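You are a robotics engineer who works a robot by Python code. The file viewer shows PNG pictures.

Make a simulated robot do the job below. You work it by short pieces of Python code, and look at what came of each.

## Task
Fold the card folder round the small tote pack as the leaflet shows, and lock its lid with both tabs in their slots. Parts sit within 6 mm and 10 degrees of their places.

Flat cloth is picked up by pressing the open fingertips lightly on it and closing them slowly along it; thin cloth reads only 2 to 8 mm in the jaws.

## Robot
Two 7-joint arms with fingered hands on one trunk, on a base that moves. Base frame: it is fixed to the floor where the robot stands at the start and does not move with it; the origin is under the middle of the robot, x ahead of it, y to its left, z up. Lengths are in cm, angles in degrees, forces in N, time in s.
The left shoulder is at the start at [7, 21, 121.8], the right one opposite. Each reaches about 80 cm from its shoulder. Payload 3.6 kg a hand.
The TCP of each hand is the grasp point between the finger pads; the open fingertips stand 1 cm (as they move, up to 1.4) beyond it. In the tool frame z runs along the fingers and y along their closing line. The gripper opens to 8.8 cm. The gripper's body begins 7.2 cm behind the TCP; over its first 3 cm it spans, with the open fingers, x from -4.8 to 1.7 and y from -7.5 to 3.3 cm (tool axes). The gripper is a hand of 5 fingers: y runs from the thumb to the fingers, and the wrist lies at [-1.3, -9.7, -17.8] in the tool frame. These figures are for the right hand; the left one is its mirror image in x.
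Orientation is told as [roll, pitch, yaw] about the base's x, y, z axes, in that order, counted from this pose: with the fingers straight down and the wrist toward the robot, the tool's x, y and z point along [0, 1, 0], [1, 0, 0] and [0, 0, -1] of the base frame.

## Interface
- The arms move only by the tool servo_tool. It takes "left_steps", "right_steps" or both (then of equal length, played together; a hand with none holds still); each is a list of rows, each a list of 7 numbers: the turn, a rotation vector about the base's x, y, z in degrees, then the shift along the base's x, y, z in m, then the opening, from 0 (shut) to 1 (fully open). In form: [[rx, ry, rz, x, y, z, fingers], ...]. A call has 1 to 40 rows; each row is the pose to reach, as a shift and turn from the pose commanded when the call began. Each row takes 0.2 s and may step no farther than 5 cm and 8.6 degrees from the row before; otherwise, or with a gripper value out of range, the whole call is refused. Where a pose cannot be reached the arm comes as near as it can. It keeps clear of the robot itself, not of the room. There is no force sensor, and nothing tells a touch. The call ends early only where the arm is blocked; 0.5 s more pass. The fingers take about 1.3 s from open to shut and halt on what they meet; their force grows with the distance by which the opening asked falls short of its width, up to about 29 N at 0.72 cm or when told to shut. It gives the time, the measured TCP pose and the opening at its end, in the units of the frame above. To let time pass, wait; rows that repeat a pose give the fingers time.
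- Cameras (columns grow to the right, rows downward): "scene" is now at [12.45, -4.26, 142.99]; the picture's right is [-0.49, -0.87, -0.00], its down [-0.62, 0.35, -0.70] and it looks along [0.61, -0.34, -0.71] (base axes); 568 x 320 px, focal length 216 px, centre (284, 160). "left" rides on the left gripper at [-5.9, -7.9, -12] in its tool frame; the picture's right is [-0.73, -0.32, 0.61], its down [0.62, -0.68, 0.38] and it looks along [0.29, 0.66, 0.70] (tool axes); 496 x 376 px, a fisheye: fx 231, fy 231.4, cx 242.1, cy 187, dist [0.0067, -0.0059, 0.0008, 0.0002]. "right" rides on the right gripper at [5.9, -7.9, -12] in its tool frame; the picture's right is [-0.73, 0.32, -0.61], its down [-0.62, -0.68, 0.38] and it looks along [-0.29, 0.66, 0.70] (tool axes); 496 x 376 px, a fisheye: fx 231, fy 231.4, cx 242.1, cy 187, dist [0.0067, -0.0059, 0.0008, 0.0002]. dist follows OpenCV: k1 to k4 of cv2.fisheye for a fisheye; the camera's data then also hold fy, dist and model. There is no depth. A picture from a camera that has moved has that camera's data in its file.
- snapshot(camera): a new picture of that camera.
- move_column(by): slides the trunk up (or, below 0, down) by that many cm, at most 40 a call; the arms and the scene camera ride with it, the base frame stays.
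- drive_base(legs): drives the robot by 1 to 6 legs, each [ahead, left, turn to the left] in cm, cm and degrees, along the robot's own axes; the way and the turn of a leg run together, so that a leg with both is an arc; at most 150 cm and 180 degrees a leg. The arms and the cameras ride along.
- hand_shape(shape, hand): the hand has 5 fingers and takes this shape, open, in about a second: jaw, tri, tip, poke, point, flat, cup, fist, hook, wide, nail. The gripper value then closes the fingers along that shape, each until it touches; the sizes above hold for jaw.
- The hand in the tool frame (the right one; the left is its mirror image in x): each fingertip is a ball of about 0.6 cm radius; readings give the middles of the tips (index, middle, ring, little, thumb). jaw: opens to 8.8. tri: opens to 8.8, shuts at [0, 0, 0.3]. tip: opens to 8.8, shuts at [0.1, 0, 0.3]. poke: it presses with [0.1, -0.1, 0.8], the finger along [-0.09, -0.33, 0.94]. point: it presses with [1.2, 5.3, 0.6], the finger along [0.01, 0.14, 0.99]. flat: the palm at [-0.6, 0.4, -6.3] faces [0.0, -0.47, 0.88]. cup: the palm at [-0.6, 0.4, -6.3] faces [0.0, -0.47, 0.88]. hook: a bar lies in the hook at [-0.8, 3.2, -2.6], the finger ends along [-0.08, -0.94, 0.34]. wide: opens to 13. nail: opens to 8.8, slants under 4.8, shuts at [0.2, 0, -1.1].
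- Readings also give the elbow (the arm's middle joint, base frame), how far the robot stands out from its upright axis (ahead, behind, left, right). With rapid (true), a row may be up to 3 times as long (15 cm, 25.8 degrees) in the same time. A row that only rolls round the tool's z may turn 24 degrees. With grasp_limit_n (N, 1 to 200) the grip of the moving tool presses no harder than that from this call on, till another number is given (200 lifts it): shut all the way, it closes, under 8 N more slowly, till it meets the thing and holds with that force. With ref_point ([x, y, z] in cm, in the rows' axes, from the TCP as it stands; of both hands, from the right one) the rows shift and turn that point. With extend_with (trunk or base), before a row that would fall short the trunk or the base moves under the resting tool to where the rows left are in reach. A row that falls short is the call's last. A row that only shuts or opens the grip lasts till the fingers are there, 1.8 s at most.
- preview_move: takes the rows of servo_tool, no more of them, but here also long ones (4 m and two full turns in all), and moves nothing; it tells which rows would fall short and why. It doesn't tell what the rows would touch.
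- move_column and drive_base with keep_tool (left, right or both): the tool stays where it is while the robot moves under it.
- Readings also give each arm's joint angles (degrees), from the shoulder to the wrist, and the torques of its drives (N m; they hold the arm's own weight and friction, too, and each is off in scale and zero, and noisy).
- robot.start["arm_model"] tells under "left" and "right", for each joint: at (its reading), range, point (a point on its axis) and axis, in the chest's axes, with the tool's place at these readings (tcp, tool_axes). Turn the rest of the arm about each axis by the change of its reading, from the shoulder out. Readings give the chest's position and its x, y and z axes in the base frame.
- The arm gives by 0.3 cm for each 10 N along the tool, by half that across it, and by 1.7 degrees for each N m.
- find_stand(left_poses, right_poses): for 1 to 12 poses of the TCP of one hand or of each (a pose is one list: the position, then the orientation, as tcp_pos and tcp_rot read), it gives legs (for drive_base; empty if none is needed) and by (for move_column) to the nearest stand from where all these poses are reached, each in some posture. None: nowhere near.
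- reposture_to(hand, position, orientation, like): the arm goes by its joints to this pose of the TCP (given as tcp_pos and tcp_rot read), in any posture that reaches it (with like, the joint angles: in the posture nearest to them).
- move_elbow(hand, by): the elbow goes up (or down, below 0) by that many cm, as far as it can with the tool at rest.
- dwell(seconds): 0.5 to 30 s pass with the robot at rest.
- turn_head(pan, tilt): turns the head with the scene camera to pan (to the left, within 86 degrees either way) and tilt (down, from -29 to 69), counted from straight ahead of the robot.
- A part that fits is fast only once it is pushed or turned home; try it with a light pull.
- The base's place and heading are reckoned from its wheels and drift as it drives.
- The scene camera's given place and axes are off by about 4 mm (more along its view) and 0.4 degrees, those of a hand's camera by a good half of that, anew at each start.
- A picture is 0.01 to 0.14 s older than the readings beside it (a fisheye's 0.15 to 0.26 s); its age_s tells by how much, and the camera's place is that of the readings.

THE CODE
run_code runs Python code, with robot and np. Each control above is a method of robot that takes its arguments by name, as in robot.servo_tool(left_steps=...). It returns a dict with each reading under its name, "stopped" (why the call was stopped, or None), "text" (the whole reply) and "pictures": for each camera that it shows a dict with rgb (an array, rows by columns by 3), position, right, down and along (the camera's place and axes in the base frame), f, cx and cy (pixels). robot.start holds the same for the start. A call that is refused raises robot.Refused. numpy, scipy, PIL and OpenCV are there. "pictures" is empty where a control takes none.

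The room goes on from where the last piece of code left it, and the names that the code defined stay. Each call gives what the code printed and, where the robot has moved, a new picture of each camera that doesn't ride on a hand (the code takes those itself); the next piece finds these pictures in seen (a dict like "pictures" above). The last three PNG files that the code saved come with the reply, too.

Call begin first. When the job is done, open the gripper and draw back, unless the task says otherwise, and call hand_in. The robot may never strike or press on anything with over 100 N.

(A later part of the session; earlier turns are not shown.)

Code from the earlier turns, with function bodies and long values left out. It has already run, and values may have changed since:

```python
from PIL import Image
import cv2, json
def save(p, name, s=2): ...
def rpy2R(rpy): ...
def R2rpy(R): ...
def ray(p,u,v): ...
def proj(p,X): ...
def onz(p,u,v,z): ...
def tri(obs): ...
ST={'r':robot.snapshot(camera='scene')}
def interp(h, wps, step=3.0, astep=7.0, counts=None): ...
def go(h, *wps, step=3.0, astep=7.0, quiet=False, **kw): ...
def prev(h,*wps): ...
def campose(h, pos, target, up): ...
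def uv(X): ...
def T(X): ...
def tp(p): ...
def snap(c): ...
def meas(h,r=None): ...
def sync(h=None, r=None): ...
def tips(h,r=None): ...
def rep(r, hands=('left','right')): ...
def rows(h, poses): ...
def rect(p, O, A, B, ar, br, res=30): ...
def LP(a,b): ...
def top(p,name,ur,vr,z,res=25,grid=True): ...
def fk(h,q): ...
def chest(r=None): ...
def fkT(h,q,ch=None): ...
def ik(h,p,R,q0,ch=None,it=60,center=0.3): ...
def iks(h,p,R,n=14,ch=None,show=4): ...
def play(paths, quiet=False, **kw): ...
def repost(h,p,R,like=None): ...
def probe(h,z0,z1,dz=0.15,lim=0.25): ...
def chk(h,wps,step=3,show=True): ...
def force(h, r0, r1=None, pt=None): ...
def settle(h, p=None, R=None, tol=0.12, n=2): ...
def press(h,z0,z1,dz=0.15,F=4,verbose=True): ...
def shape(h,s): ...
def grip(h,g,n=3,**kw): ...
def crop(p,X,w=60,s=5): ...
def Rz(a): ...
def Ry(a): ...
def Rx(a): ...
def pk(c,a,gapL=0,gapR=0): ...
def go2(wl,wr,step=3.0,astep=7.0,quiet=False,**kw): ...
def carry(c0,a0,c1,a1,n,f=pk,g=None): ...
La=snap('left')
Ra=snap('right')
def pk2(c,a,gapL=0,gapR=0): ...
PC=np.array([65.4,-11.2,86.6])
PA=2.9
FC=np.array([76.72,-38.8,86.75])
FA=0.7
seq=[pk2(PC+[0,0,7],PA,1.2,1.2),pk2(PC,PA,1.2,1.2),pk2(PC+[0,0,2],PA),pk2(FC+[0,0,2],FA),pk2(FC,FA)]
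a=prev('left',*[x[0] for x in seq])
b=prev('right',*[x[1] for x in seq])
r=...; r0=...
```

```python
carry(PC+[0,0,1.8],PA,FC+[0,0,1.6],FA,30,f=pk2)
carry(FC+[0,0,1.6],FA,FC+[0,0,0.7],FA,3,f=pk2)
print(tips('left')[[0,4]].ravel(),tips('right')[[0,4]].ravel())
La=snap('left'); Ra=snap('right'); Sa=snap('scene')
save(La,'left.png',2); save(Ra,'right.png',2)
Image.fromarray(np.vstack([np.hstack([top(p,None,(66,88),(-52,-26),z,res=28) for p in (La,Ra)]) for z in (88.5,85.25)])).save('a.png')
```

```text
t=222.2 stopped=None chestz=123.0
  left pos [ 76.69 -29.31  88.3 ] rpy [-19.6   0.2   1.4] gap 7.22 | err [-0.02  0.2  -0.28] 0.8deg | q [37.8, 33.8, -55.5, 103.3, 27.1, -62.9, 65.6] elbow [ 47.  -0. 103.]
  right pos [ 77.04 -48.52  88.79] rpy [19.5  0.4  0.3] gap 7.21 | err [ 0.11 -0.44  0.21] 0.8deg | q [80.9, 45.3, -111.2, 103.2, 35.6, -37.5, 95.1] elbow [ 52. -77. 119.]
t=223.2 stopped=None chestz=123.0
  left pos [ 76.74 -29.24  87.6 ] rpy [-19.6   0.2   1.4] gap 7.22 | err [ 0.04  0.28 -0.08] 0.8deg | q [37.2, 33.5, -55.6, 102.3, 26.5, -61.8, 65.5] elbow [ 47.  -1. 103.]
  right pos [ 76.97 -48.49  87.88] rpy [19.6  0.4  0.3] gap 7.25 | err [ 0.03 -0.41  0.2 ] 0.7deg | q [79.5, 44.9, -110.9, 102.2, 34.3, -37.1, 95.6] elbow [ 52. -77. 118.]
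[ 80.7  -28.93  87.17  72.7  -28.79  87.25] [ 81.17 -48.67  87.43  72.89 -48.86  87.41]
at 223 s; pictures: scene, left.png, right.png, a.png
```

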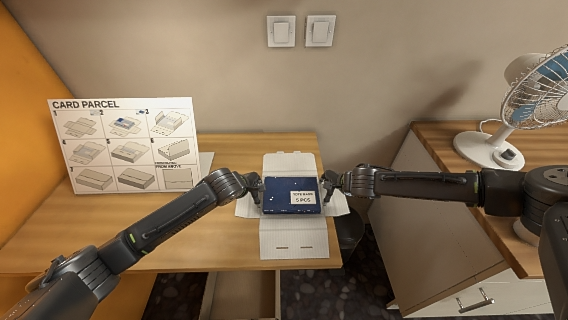

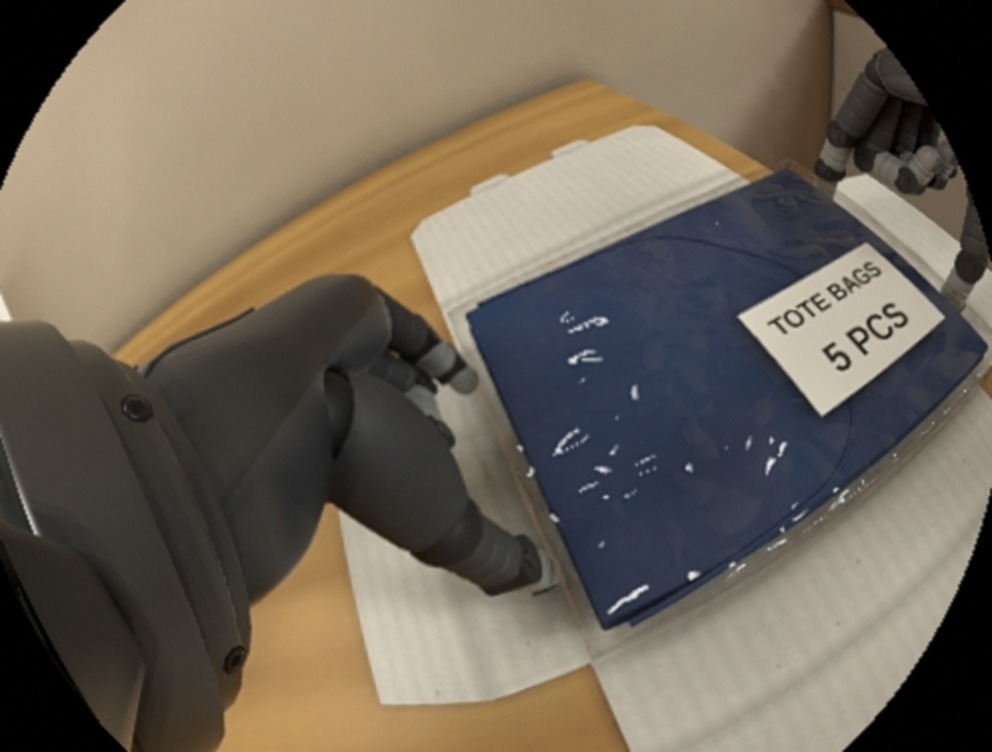

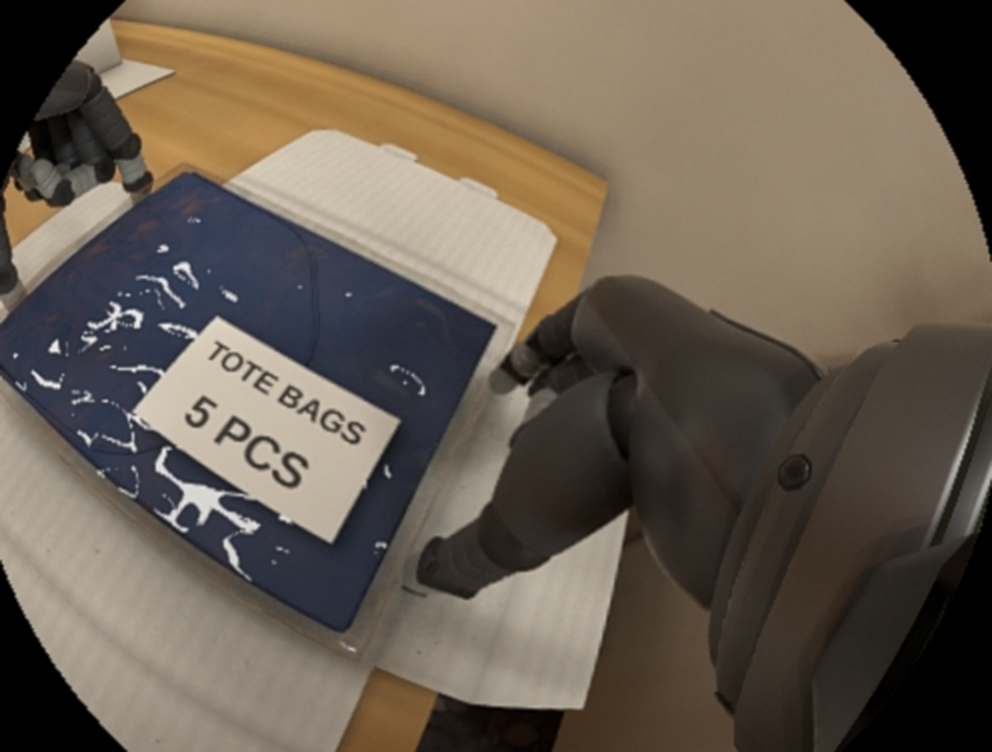

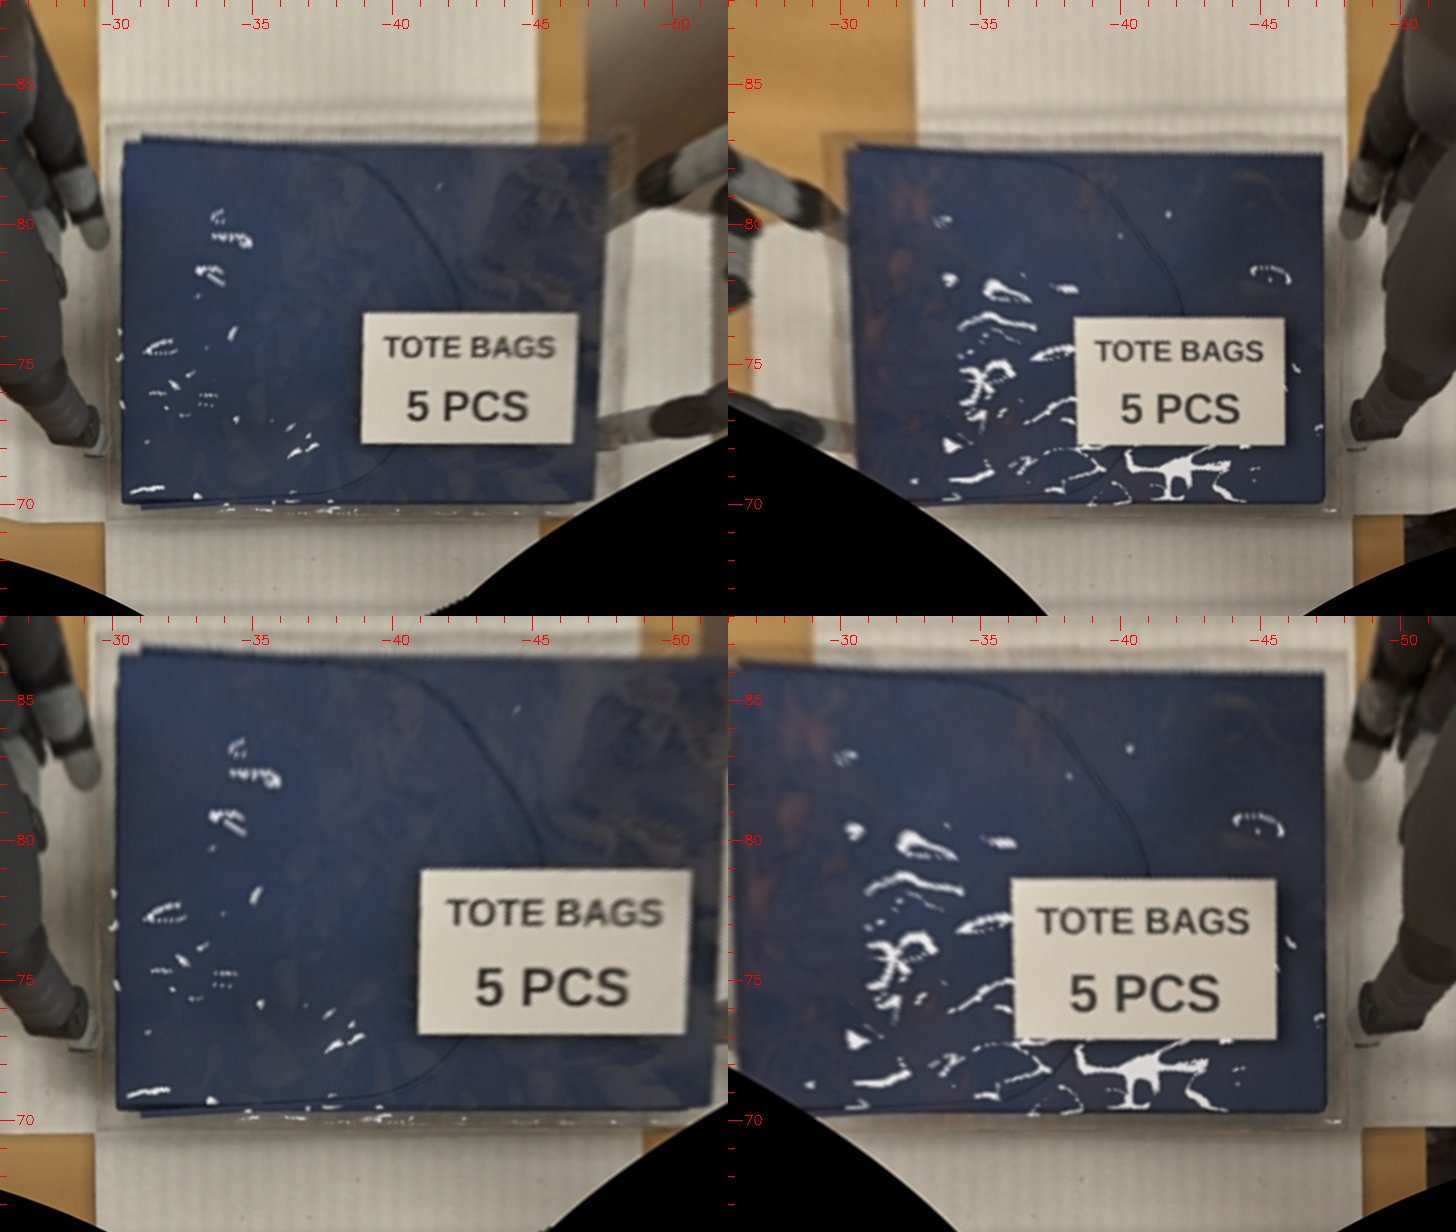

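```python
FC2=FC+[0.62,-0.1,0]; FA2=FA+0.5
carry(FC+[0,0,0.7],FA,FC2+[0,0,0.5],FA2,3,f=pk2); rb=ST['r']
carry(FC2+[0,0,0.5],FA2,FC2+[0,0,-0.15],FA2,4,f=pk2)
print(force('left',rb),force('right',rb),tips('left')[[0,4]].ravel(),tips('right')[[0,4]].ravel())
La=snap('left'); Ra=snap('right')
Image.fromarray(np.vstack([np.hstack([top(p,None,(66,88),(-52,-26),z,res=28) for p in (La,Ra)]) for z in (88.05,85.25)])).save('a.png')
```

```text
t=224.2 stopped=None chestz=122.7
  left pos [ 77.17 -29.34  87.26] rpy [-19.8   0.2   1.9] gap 7.22 | err [-0.08  0.27 -0.22] 0.8deg | q [37.5, 32.8, -55.6, 100.9, 26.5, -61.4, 65.4] elbow [ 48.  -1. 102.]
  right pos [ 77.79 -48.64  87.65] rpy [19.8  0.5  0.9] gap 7.25 | err [ 0.16 -0.46  0.17] 0.6deg | q [80.9, 43.9, -112.7, 100.1, 35.9, -34.8, 94.8] elbow [ 53. -77. 118.]
t=225.2 stopped=None chestz=123.0
  left pos [ 77.33 -29.5   86.71] rpy [-19.7   0.4   1.8] gap 7.23 | err [ 0.08  0.11 -0.12] 0.8deg | q [37.1, 32.5, -55.7, 100.2, 26.2, -60.8, 65.3] elbow [ 47.  -1. 102.]
  right pos [ 77.7  -48.69  87.07] rpy [19.8  0.5  0.7] gap 7.25 | err [ 0.06 -0.51  0.24] 0.7deg | q [79.9, 43.6, -112.4, 99.4, 35.2, -34.5, 95.1] elbow [ 53. -77. 118.]
[0.43 0.74 0.95] [-1.43 -2.03  4.55] [ 81.42 -29.18  86.28  73.24 -29.13  86.26] [ 81.9  -48.84  86.61  73.51 -49.17  86.75]
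at 225 s; pictures: scene, a.png
```

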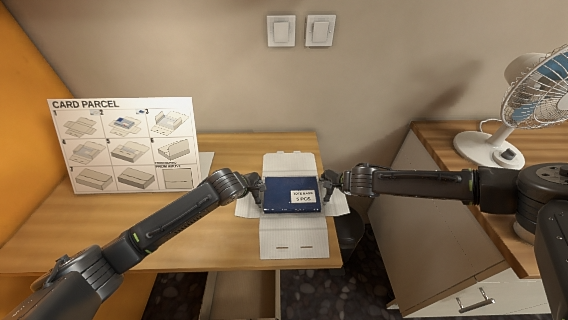

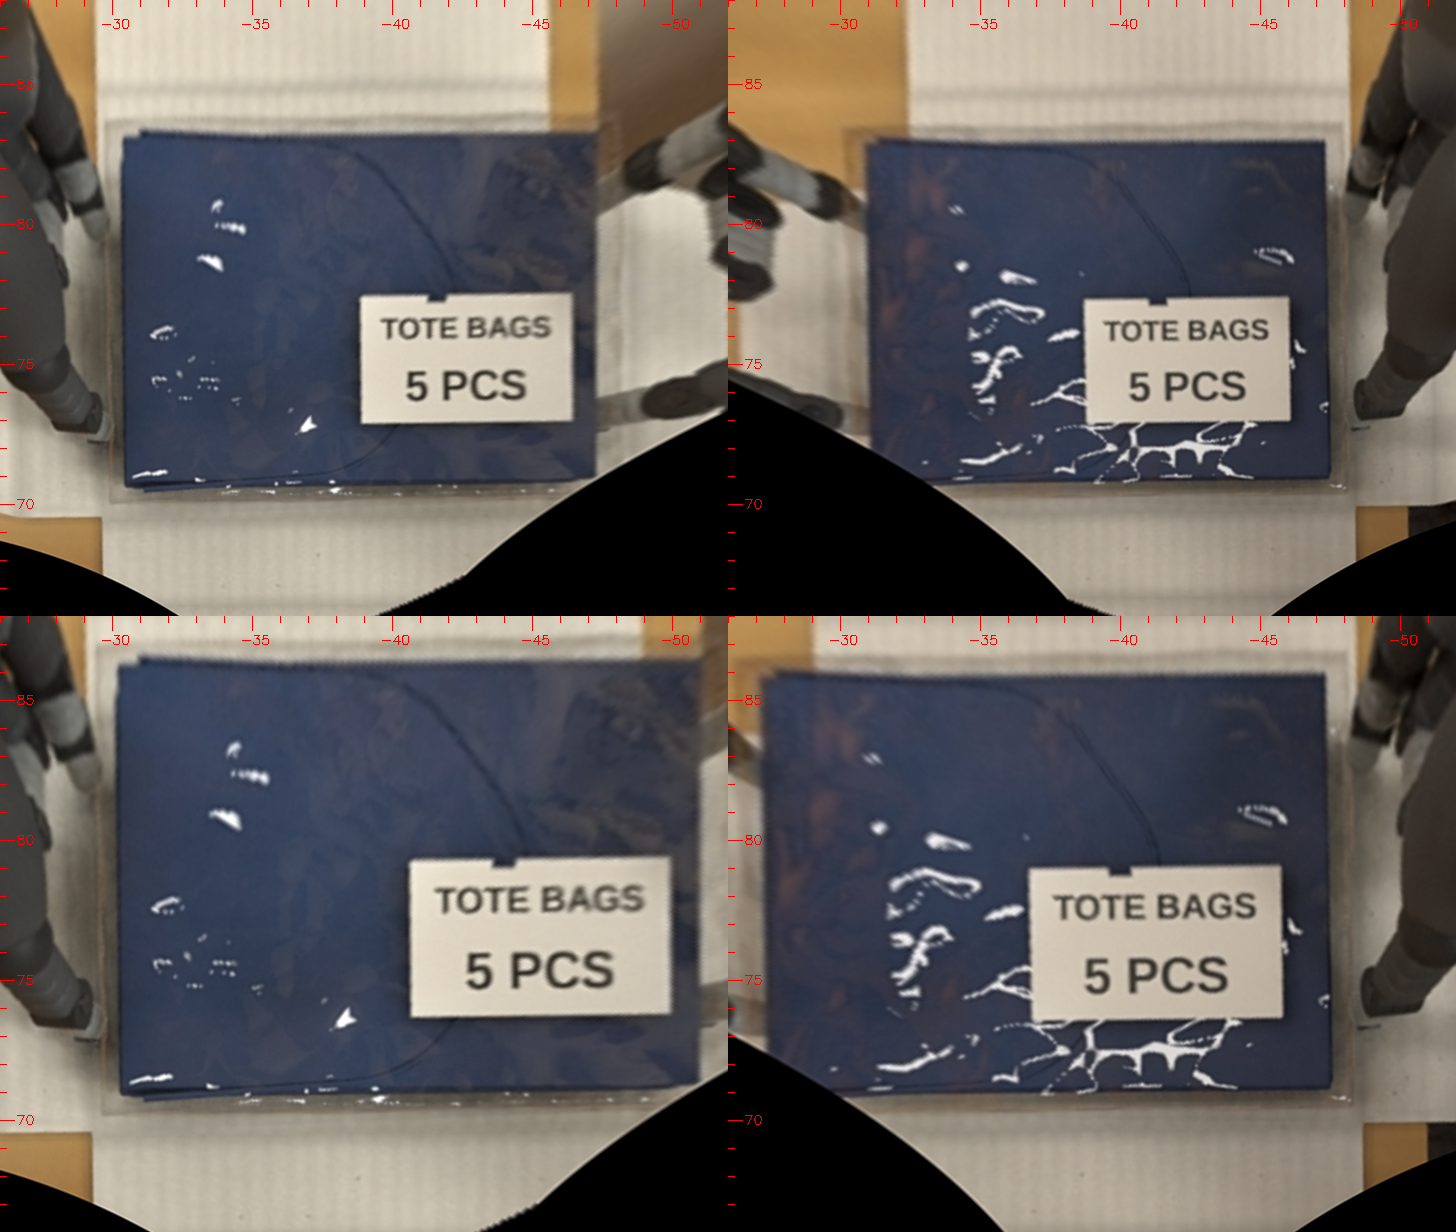

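```python
s=pk2(FC2+[0,0,-0.1],FA2,0.8,0.8); go2([s[0]],[s[1]],step=0.35,quiet=True)
s=pk2(FC2+[3,0,10],FA2,1,1); go2([s[0]],[s[1]],step=2)
La=snap('left'); Ra=snap('right')
Image.fromarray(np.vstack([np.hstack([top(p,None,(66,88),(-52,-26),z,res=28) for p in (La,Ra)]) for z in (88.0,85.25)])).save('a.png')
```

```text
t=229.2 stopped=None chestz=122.8
  left pos [ 80.04 -28.2   96.85] rpy [-20.1   0.3   1.5] gap 7.64 | err [-0.17 -0.28 -0.13] 0.4deg | q [48.5, 34.1, -52.0, 102.7, 38.3, -70.4, 61.6] elbow [ 51.  -0. 107.]
  right pos [ 80.67 -49.72  97.07] rpy [20.1  0.4  1.2] gap 7.42 | err [-0.    0.16  0.09] 0.4deg | q [96.7, 45.4, -116.1, 100.9, 58.0, -35.1, 81.1] elbow [ 53. -78. 124.]
at 229 s; pictures: scene, a.png
```

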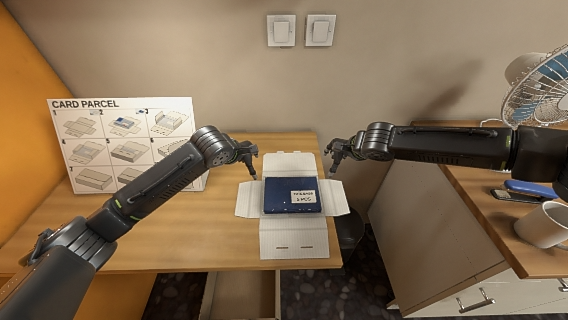

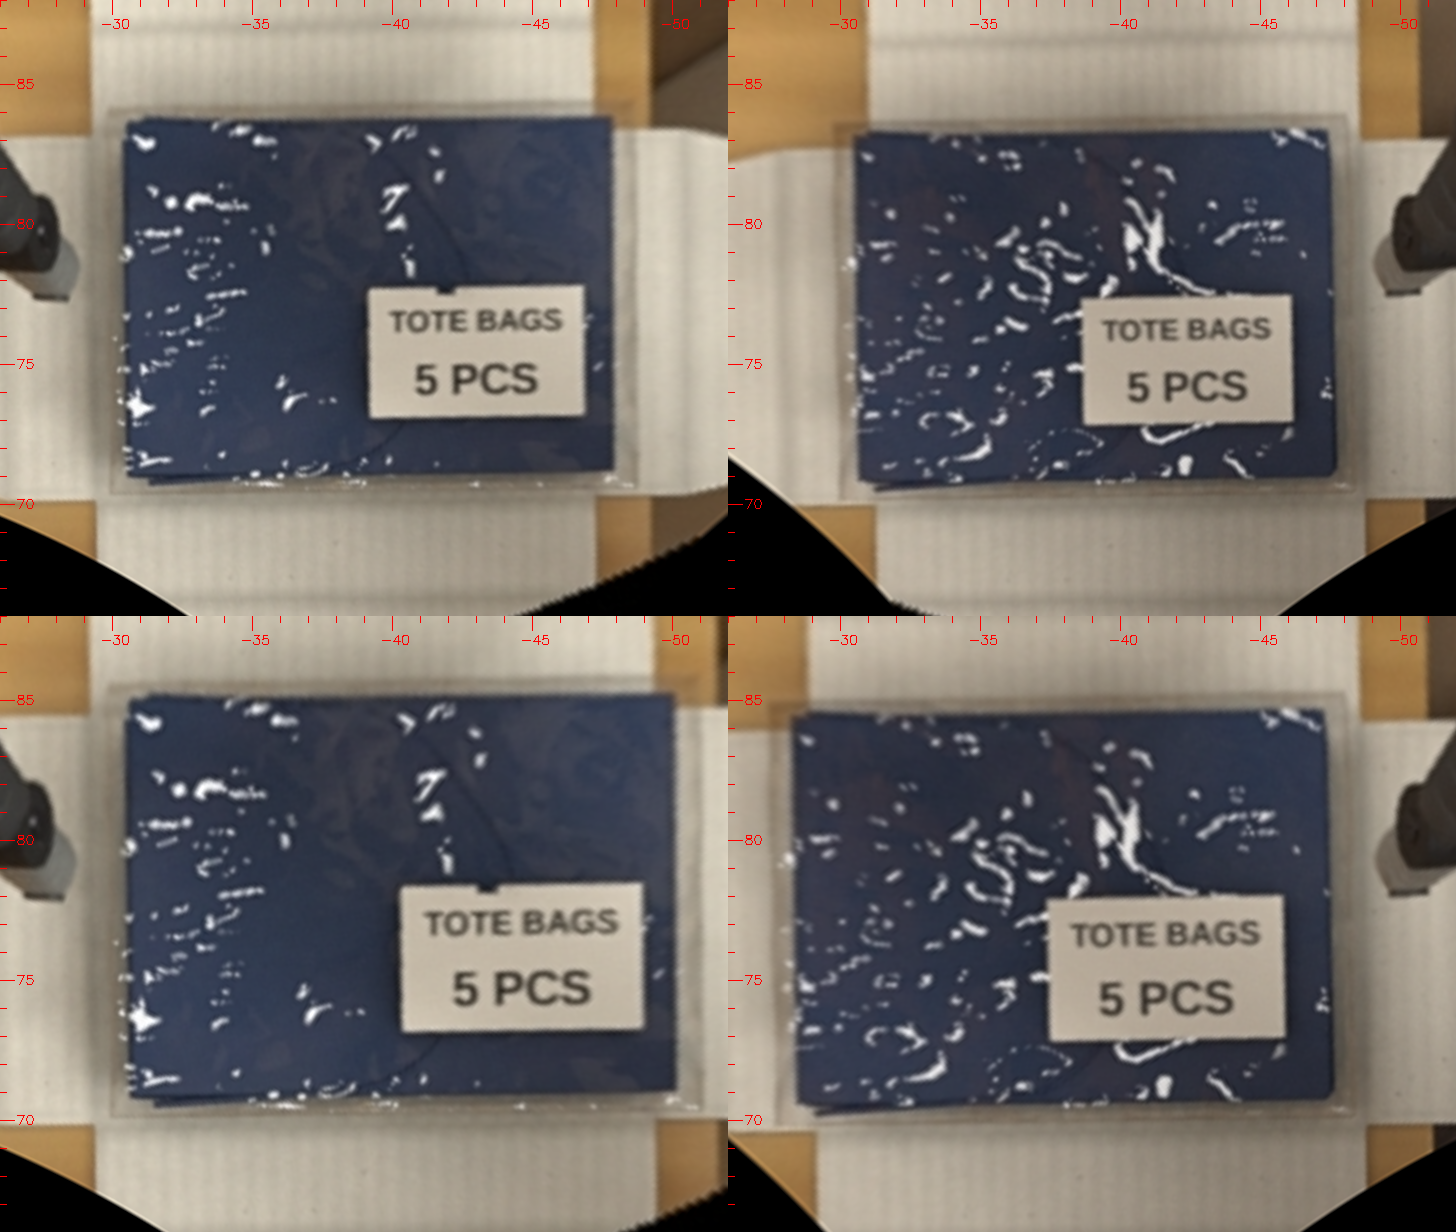

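```python
G=dict(a=7.33,b=9.87,hs=3.55,fs=4.2,hf=3.8,ff=8.15,sl=5.3,hb=4.0,fb=9.5,tb=1.2,z0=85.18)
F=dict(u=77.05,v=-39.05,yaw=0.75,R1=0,R2=0,L1=0,L2=0,F1=0,F2=0,B1=0,B2=0,TL=0,TR=0)
def fw(F,X): return np.array([F['u'],F['v'],G['z0']])+np.array(X,float)@Rz(F['yaw']).T
def model(F):
    a,b=G['a'],G['b']; P={}; Z=np.array([0,0,1.])
    def d(o,ang): return np.array(o,float)*np.cos(np.radians(ang))+Z*np.sin(np.radians(ang))
    P['base']=[[-a,b,0],[-a,-b,0],[a,-b,0],[a,b,0]]
    X=np.array([1.,0,0]); Y=np.array([0,1.,0])
    for k,s in (('L',1),('R',-1)):
        h0=Y*s*b; h1=h0+G['hs']*d(Y*s,F[k+'1']); e=h1+G['fs']*d(Y*s,F[k+'1']+F[k+'2'])
        P[k+'w']=[h0-X*a,h1-X*a,h1+X*a,h0+X*a]; P[k+'f']=[h1-X*a,e-X*(a-1.05),e+X*(a-1.05),h1+X*a]
    h0=-X*a; h1=h0+G['hf']*d(-X,F['F1']); dd=d(-X,F['F1']+F['F2']); e=h1+G['ff']*dd
    P['Fw']=[h0+Y*b,h1+Y*b,h1-Y*b,h0-Y*b]; P['Ff']=[h1+Y*b,e+Y*(b-0.8),e-Y*(b-0.8),h1-Y*b]
    for k,s in (('SL',1),('SR',-1)):
        c=h1+G['sl']*dd+Y*s*3.27; P[k]=[c-0.2*dd+1.62*Y,c+0.2*dd+1.62*Y,c+0.2*dd-1.62*Y,c-0.2*dd-1.62*Y]
    h0=X*a; h1=h0+G['hb']*d(X,F['B1']); dd=d(X,F['B1']+F['B2']); e=h1+G['fb']*dd
    P['Bw']=[h0+Y*b,h1+Y*b,h1-Y*b,h0-Y*b]; P['Bf']=[h1+Y*b,e-1.15*dd+Y*b,e+Y*(b-1.15),e-Y*(b-1.15),e-1.15*dd-Y*b,h1-Y*b]
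    for k,s in (('TL',1),('TR',-1)):
        c=e+Y*s*3.27; t=d(X,F['B1']+F['B2']+F[k]); P[k]=[c+1.48*Y,c+0.75*t+1.48*Y,c+G['tb']*t+1.1*Y,c+G['tb']*t-1.1*Y,c+0.75*t-1.48*Y,c-1.48*Y]
    return {k:fw(F,v) for k,v in P.items()}
def view(p,name=None,box=None,s=3,F=None,keys=None,ticks=True):
    H,W=p['rgb'].shape[:2]; x0,y0,x1,y1=box or (0,0,W,H)
    im=np.array(Image.fromarray(p['rgb']).crop((x0,y0,x1,y1)).resize(((x1-x0)*s,(y1-y0)*s),Image.LANCZOS))
    if F is not None:
        for k,pl in model(F).items():
            if keys and k not in keys: continue
            for i in range(len(pl)):
                seg=np.linspace(pl[i],pl[(i+1)%len(pl)],8); q=(proj(p,seg)+0.5-[x0,y0])*s-0.5
                cv2.polylines(im,[np.round(q*8).astype(np.int32)],False,(255,0,0),1,cv2.LINE_AA,3)
    if ticks and box:
        for x in range((x0//10+1)*10,x1,10):
            X=int((x+0.5-x0)*s); cv2.line(im,(X,0),(X,8),(0,255,0),1)
            if x%20==0 or s>=6: cv2.putText(im,str(x),(X-12,20),0,0.4,(0,255,0),1)
        for y in range((y0//10+1)*10,y1,10):
            Y=int((y+0.5-y0)*s); cv2.line(im,(0,Y),(8,Y),(0,255,0),1)
            if y%20==0 or s>=6: cv2.putText(im,str(y),(10,Y+4),0,0.4,(0,255,0),1)
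    if name: Image.fromarray(im).save(name)
    return im
from scipy.optimize import least_squares
def fit(F,keys,obs):
    # obs: (picture, panel, corner index, col, row)
    def res(x):
        F2=dict(F); F2.update(zip(keys,x)); M=model(F2)
        return np.concatenate([proj(p,M[k][i])-[a,b] for p,k,i,a,b in obs])
    o=least_squares(res,[F[k] for k in keys]); F2=dict(F); F2.update(zip(keys,map(float,o.x)))
    print({k:round(F2[k],2) for k in keys},'res',np.round(o.fun,1)); return F2
Sa=snap('scene'); view(Sa,'a.png',(220,140,370,275),7,F); view(Ra,'b.png',None,2,F)
shape('right','point'); print(ST['r']['right_fingertips']); shape('left','poke')
for yaw,lean in ((0,50),(45,45),(80,42)):
    R=Rx(lean)@rpy2R([0,0,yaw]); print(yaw,lean,R@[0.01,0.14,0.99]); iks('right',np.array([77,-55,84.4])-R@[1.2,5.2,0],R,n=8)
```

```text
[[1.08, 5.1, 0.19], [-0.82, -0.58, -4.23], [-2.0, -0.96, -4.69], [-3.18, -0.81, -5.18], [1.69, 2.89, -2.4]]
0 50 [ 0.14  0.76 -0.63]
   q [ 24.  58. -56.  93. 111. -15.   3.] margin 51 elbow [ 38. -82. 107.] wrist [ 62. -70.  94.]
   q [ 50.  61. -93.  93.  15.   7. 111.] margin 51 elbow [ 43. -83. 112.] wrist [ 62. -70.  94.]
   q [  64.   60. -111.   93. -123.  -11. -106.] margin 36 elbow [ 45. -82. 114.] wrist [ 62. -70.  94.]
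   q [   9.   48.  -30.   93.  -89.   29. -170.] margin 2 elbow [ 35. -79. 102.] wrist [ 62. -70.  94.]
45 45 [ 0.09  0.78 -0.63]
   q [  64.   45. -122.   57. -145.  -55. -113.] margin 19 elbow [ 50. -77. 111.] wrist [ 68. -76.  88.]
   q [ 20.  30. -15.  57. 115. -66. -70.] margin 15 elbow [ 41. -72.  99.] wrist [ 68. -76.  88.]
80 42 [ 0.01  0.77 -0.64]
at 232 s; pictures: scene, a.png, b.png
```

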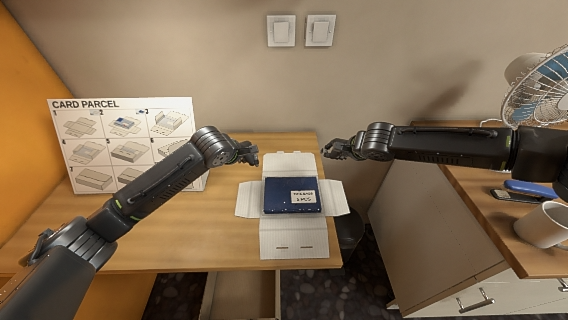

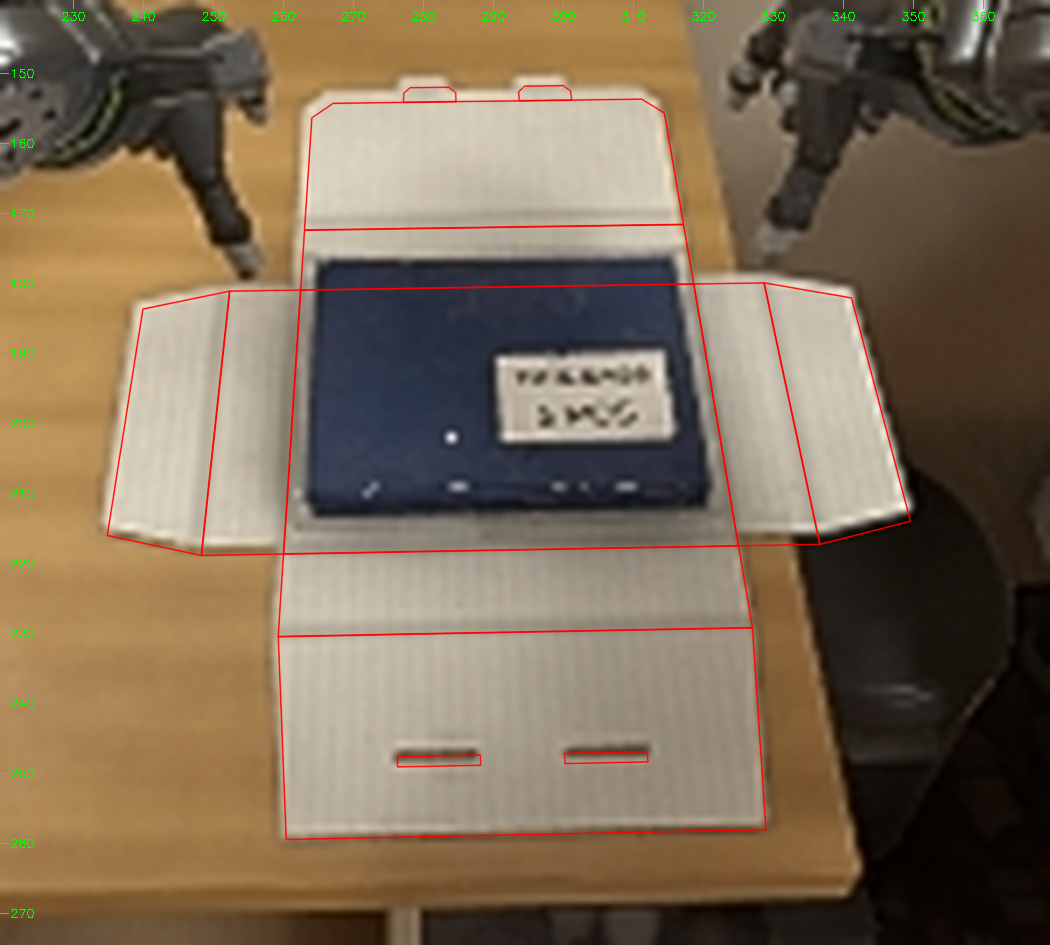

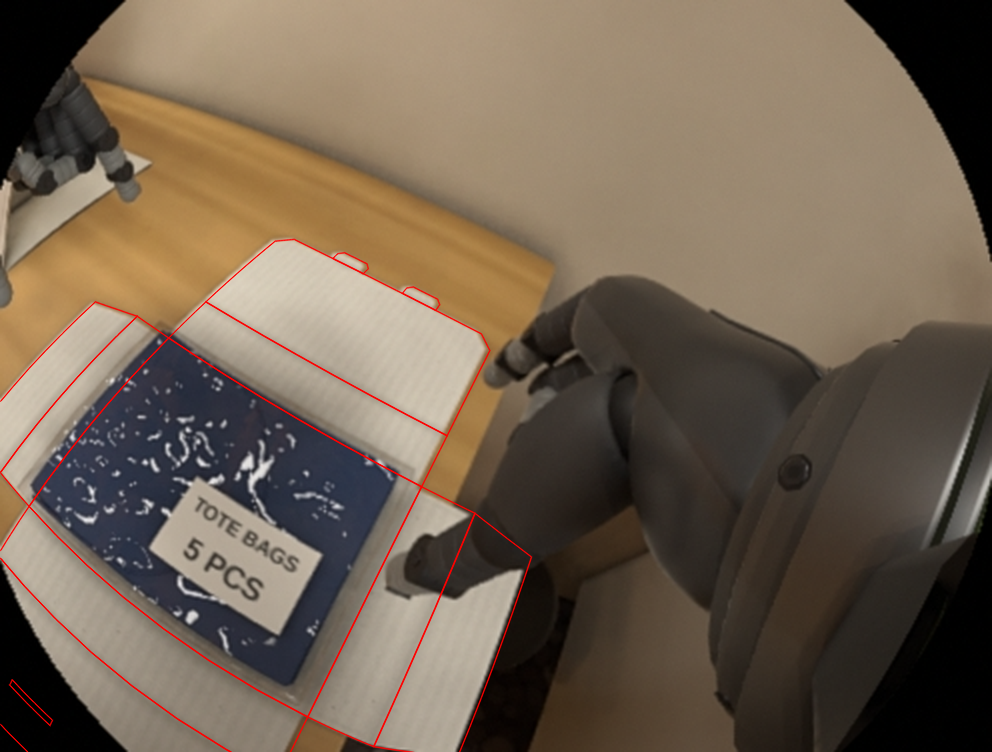

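```python
TIP={('right','point'):np.array([1.1,5.15,0.1]),('left','point'):np.array([-1.1,5.15,0.1]),('right','poke'):np.array([0.15,0,0.2]),('left','poke'):np.array([-0.15,0,0.2])}
def at(h,X,R,g=None): return (np.array(X,float)-R@TIP[(h,ST['r'][h+'_shape'])],R,g)
def side(F,k,th,r,n,x=0):
    # point at distance r along panel k (folded by th about its base crease), n off its outer face, x along the crease
    o,hw={'R':([0,-1,0],G['b']),'L':([0,1,0],G['b']),'F':([-1,0,0],G['a']),'B':([1,0,0],G['a'])}[k]; o=np.array(o,float); Z=np.array([0,0,1.]); t=np.radians(th)
    al=np.array([1.,0,0]) if k in 'RL' else np.array([0,1.,0])
    return fw(F,o*hw+al*x+r*(o*np.cos(t)+Z*np.sin(t))+n*(o*np.sin(t)-Z*np.cos(t)))
RL=rpy2R([-15,-10,-30]); RR=Rx(55)@rpy2R([0,0,22])
Wl=[at('left',[77,-37,94],RL),at('left',[77,-37,90],RL)]
Wr=[at('right',[77,-60,93],RR),at('right',[77,-60,84.0],RR),at('right',side(F,'R',0,7.1,1.2),RR),at('right',side(F,'R',45,6.6,0.7),RR),at('right',side(F,'R',90,6.6,0.7),Rx(45)@rpy2R([0,0,22]))]
chk('right',Wr); a=prev('left',*Wl); b=prev('right',*Wr)
if 'every row' in a['text'] and 'every row' in b['text']:
    go('left',*Wl); settle('left'); rl0=press('left',89.4,88.2,F=5)
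    go('right',*Wr[:2]); settle('right'); print(tips('right'))
    view(snap('right'),'right.png',None,2,F); view(snap('left'),'left.png',None,2,F)
```

```text
5 [ 72.64 -61.77  90.64] [ 53. -18.  13.] e 0.00 margin 33 [ 10.  50. -18.  83. 127. -48. -35.] elb [ 36. -80. 103.] wr [ 64. -79.  97.]
   8 [ 72.64 -61.77  81.64] [ 53. -18.  13.] e 0.00 margin 20 [ 11.  32.  -7.  64. 114. -61. -46.] elb [ 37. -73.  98.] wr [ 64. -79.  88.]
   10 [ 72.91 -57.79  81.62] [ 53. -18.  13.] e 0.00 margin 24 [  9.  28.  -7.  69. 109. -57. -42.] elb [ 37. -71.  97.] wr [ 64. -75.  88.]
   12 [ 72.88 -55.85  86.99] [ 53. -18.  13.] e 0.00 margin 28 [  7.  32.  -7.  84. 104. -53. -29.] elb [ 35. -73.  97.] wr [ 64. -73.  93.]
   14 [ 72.83 -51.78  89.77] [ 43. -15.  16.] e 0.00 margin 37 [  9.  38. -17.  98.  86. -44.  -8.] elb [ 36. -75.  99.] wr [ 64. -68.  99.]
every row is in reach
left fingertips at the last pose, as now bent (base frame): [[57.3, -63.9, 89.7], [58.0, -61.7, 93.3], [58.9, -60.5, 93.4], [59.8, -59.7, 93.4], [56.7, -63.2, 93.2]]
every row is in reach
right fingertips at the last pose, as now bent (base frame): [[52.4, -75.0, 91.7], [46.0, -79.1, 92.6], [45.8, -80.4, 92.0], [45.7, -81.3, 91.5], [49.5, -76.0, 93.1]]
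t=234.4 stopped=None chestz=122.8
  left pos [ 77.19 -36.94  89.98] rpy [-15.   -9.7 -29.8] gap 0.0 | err [ 0.12 -0.13 -0.17] 0.4deg | q [45.7, 29.1, -62.8, 96.1, 41.7, -47.2, 34.2] elbow [ 51.  -3. 104.]
cmd 89.25 tcp 89.23 F [-0.14  0.08 -0.19] tipz [88.92 92.79 93.05 93.23 92.52]
cmd 89.10 tcp 89.27 F [ 0.86 -0.4  -0.76] tipz [88.96 92.83 93.09 93.27 92.56]
cmd 88.95 tcp 89.04 F [ 0.5  -0.72 -1.24] tipz [88.73 92.6  92.86 93.04 92.33]
cmd 88.80 tcp 88.90 F [-0.22  0.56  0.33] tipz [88.59 92.46 92.72 92.9  92.19]
cmd 88.65 tcp 88.85 F [ 0.41 -0.19  1.71] tipz [88.6  92.41 92.67 92.85 92.14]
cmd 88.50 tcp 88.85 F [ 1.5  -0.63  2.86] tipz [88.6  92.41 92.67 92.85 92.14]
cmd 88.35 tcp 88.85 F [ 1.   -1.27  4.04] tipz [88.6  92.4  92.66 92.84 92.14]
cmd 88.20 tcp 88.68 F [ 2.76 -1.14  6.48] tipz [88.55 92.23 92.48 92.67 92.01]
t=243.4 stopped=None chestz=123.0
  right pos [ 72.37 -61.76  81.74] rpy [ 52.9 -17.7  13.3] gap 0.0 | err [-0.27  0.01  0.1 ] 0.3deg | q [62.1, 52.6, -121.1, 65.5, 41.8, 50.1, 80.9] elbow [ 47. -80. 112.]
[[ 76.78 -59.96  83.91]
 [ 72.45 -66.27  83.69]
 [ 72.73 -67.48  82.93]
 [ 73.01 -68.23  82.25]
 [ 74.38 -62.21  84.92]]
at 244 s; pictures: scene, right.png, left.png
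```

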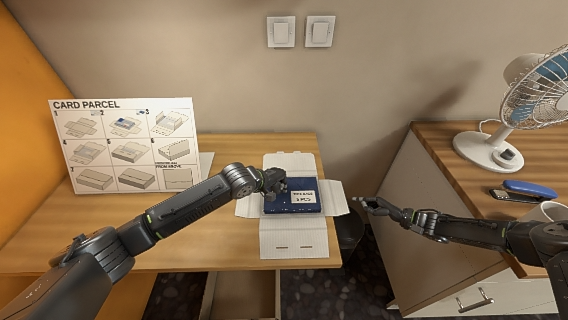

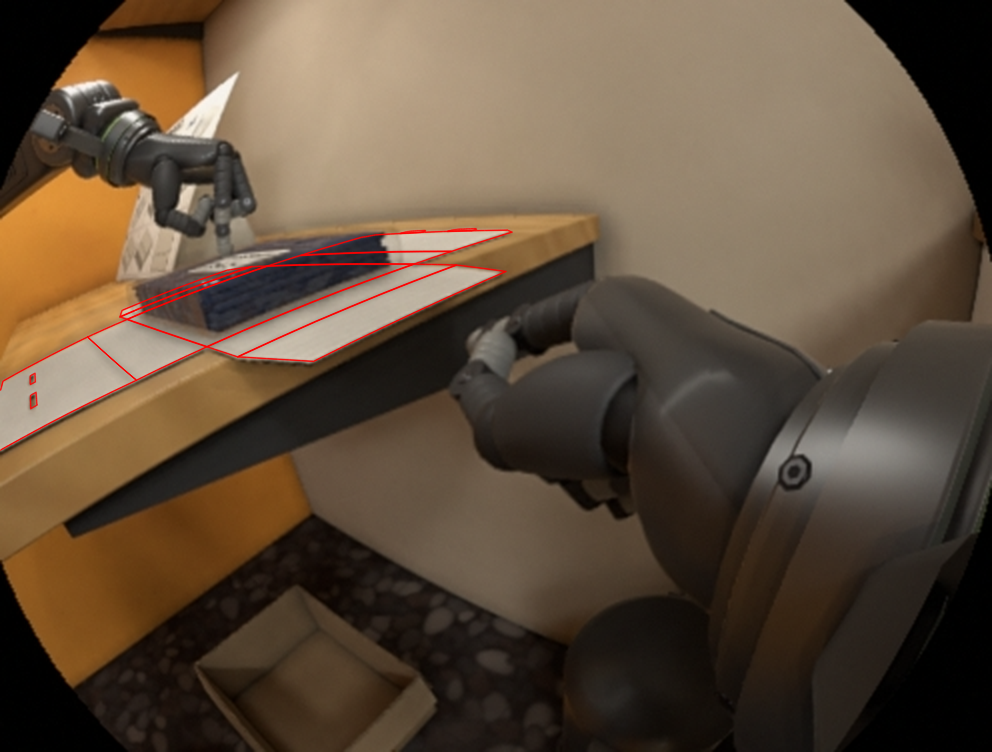

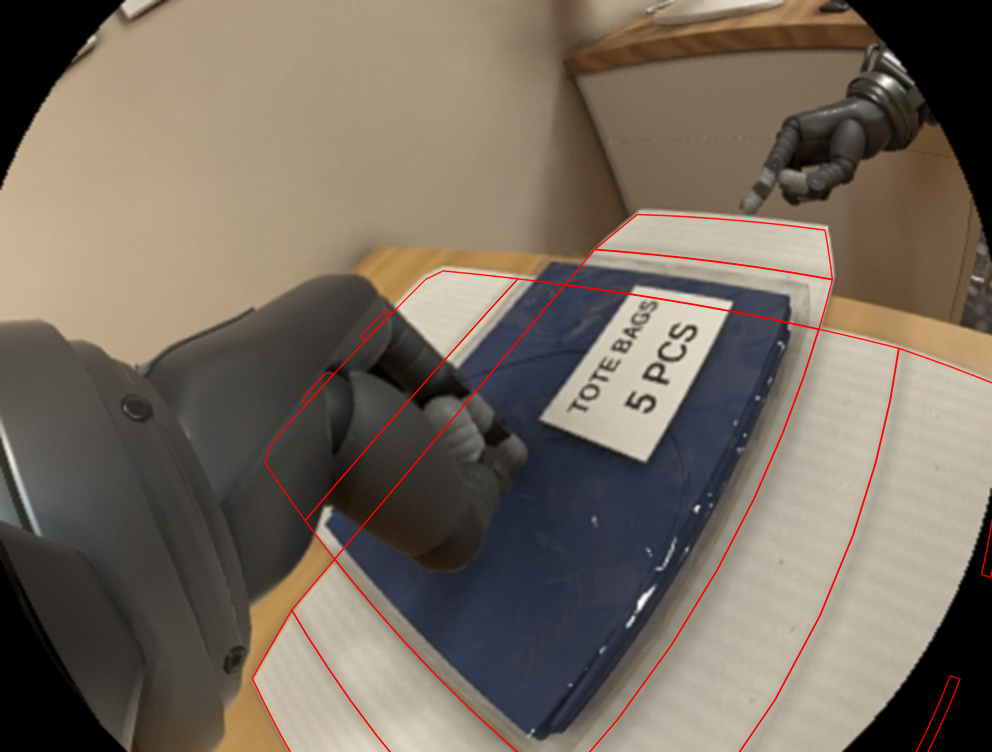

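```python
go('right',at('right',side(F,'R',0,7.0,1.3),RR),step=1.2,quiet=True); rr0=ST['r']
W=[at('right',side(F,'R',th,7.0-0.5*th/45,1.3-0.6*min(1,th/30)),RR) for th in np.arange(5,46,5)]
go('right',*W); print(force('right',rr0,pt=tips('right')[0]), tips('right')[0])
Ra=snap('right'); F1=dict(F,R1=45); A=view(Ra,None,(40,60,320,240),4,F1,['Rw','Rf'])
go('right',at('right',side(F,'R',45,6.5,0.7)+[0,-4,-1],RR),step=0.8,quiet=True)
Rb=snap('right'); B=view(Rb,None,(40,60,320,240),4,F1,['Rw','Rf'])
Image.fromarray(np.vstack([A,B])).save('a.png')
```

```text
t=249.6 stopped=None chestz=123.0
  right pos [ 73.16 -55.66  86.92] rpy [ 52.9 -18.2  12.6] gap 0.0 | err [ 0.28  0.12 -0.  ] 0.6deg | q [67.2, 56.9, -116.1, 83.8, 43.5, 34.3, 76.5] elbow [ 46. -82. 114.]
[-2.15 -4.11  0.25] [ 77.63 -53.88  89.44]
at 251 s; pictures: scene, a.png
```

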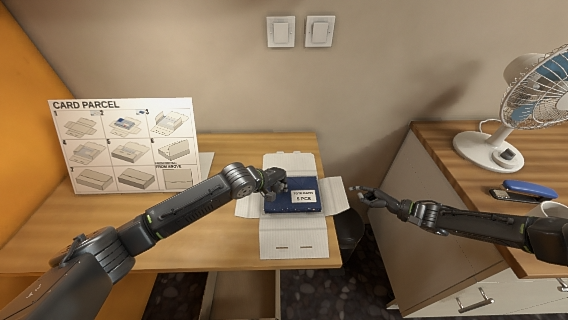

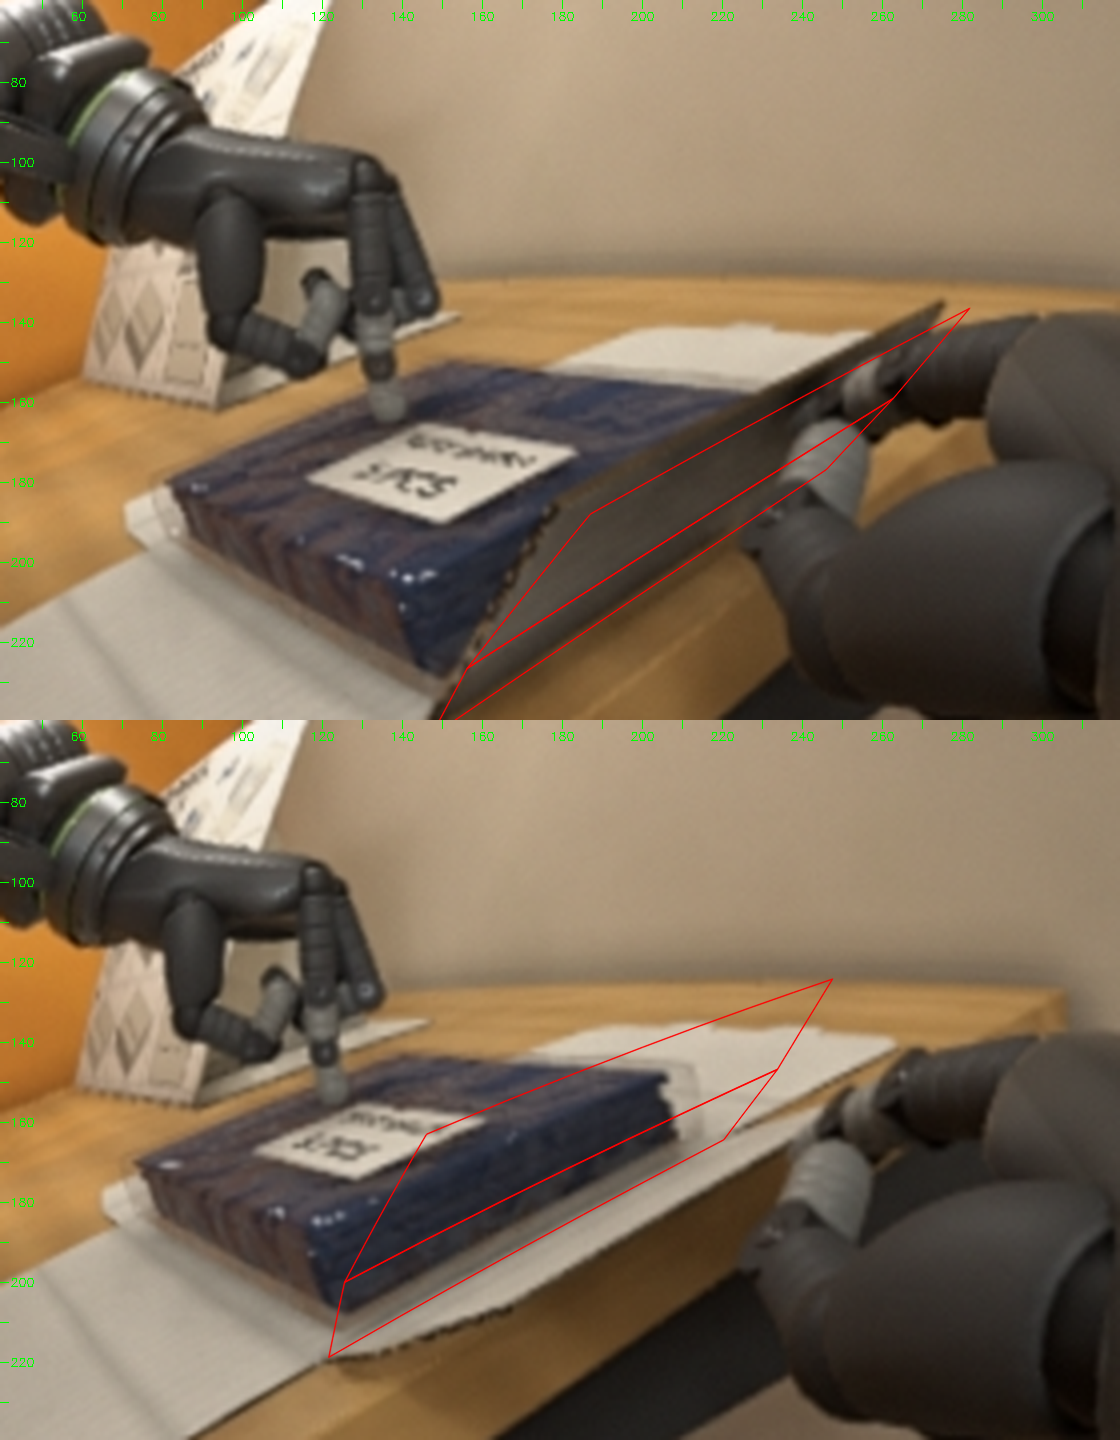

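```python
def px(box,s,x,y): return (box[0]+(x+0.5)/s-0.5, box[1]+(y+0.5)/s-0.5)
bx=(40,60,320,240)
Fa=fit(F1,['R1','R2'],[(Ra,'Rf',1,*px(bx,4,556,505)),(Ra,'Rf',2,*px(bx,4,943,300)),(Ra,'Rf',0,*px(bx,4,468,662))])
Fb=fit(F1,['R1','R2'],[(Rb,'Rf',1,*px(bx,4,510,1308-720)),(Rb,'Rf',0,*px(bx,4,398,1348-720))])
robot.dwell(seconds=5)
Rc=snap('right'); Image.fromarray(np.vstack([view(Ra,None,bx,4,Fa,['Rw','Rf']),view(Rc,None,bx,4,Fb,['Rw','Rf'])])).save('a.png')
```

```text
{'R1': 45.42, 'R2': 5.83} res [ 3.2 -4.   3.  -1.4 -0.6  1.2]
{'R1': 17.84, 'R2': 5.14} res [ 3.7 -1.9 -3.   1.7]
at 256 s; pictures: scene, a.png
```

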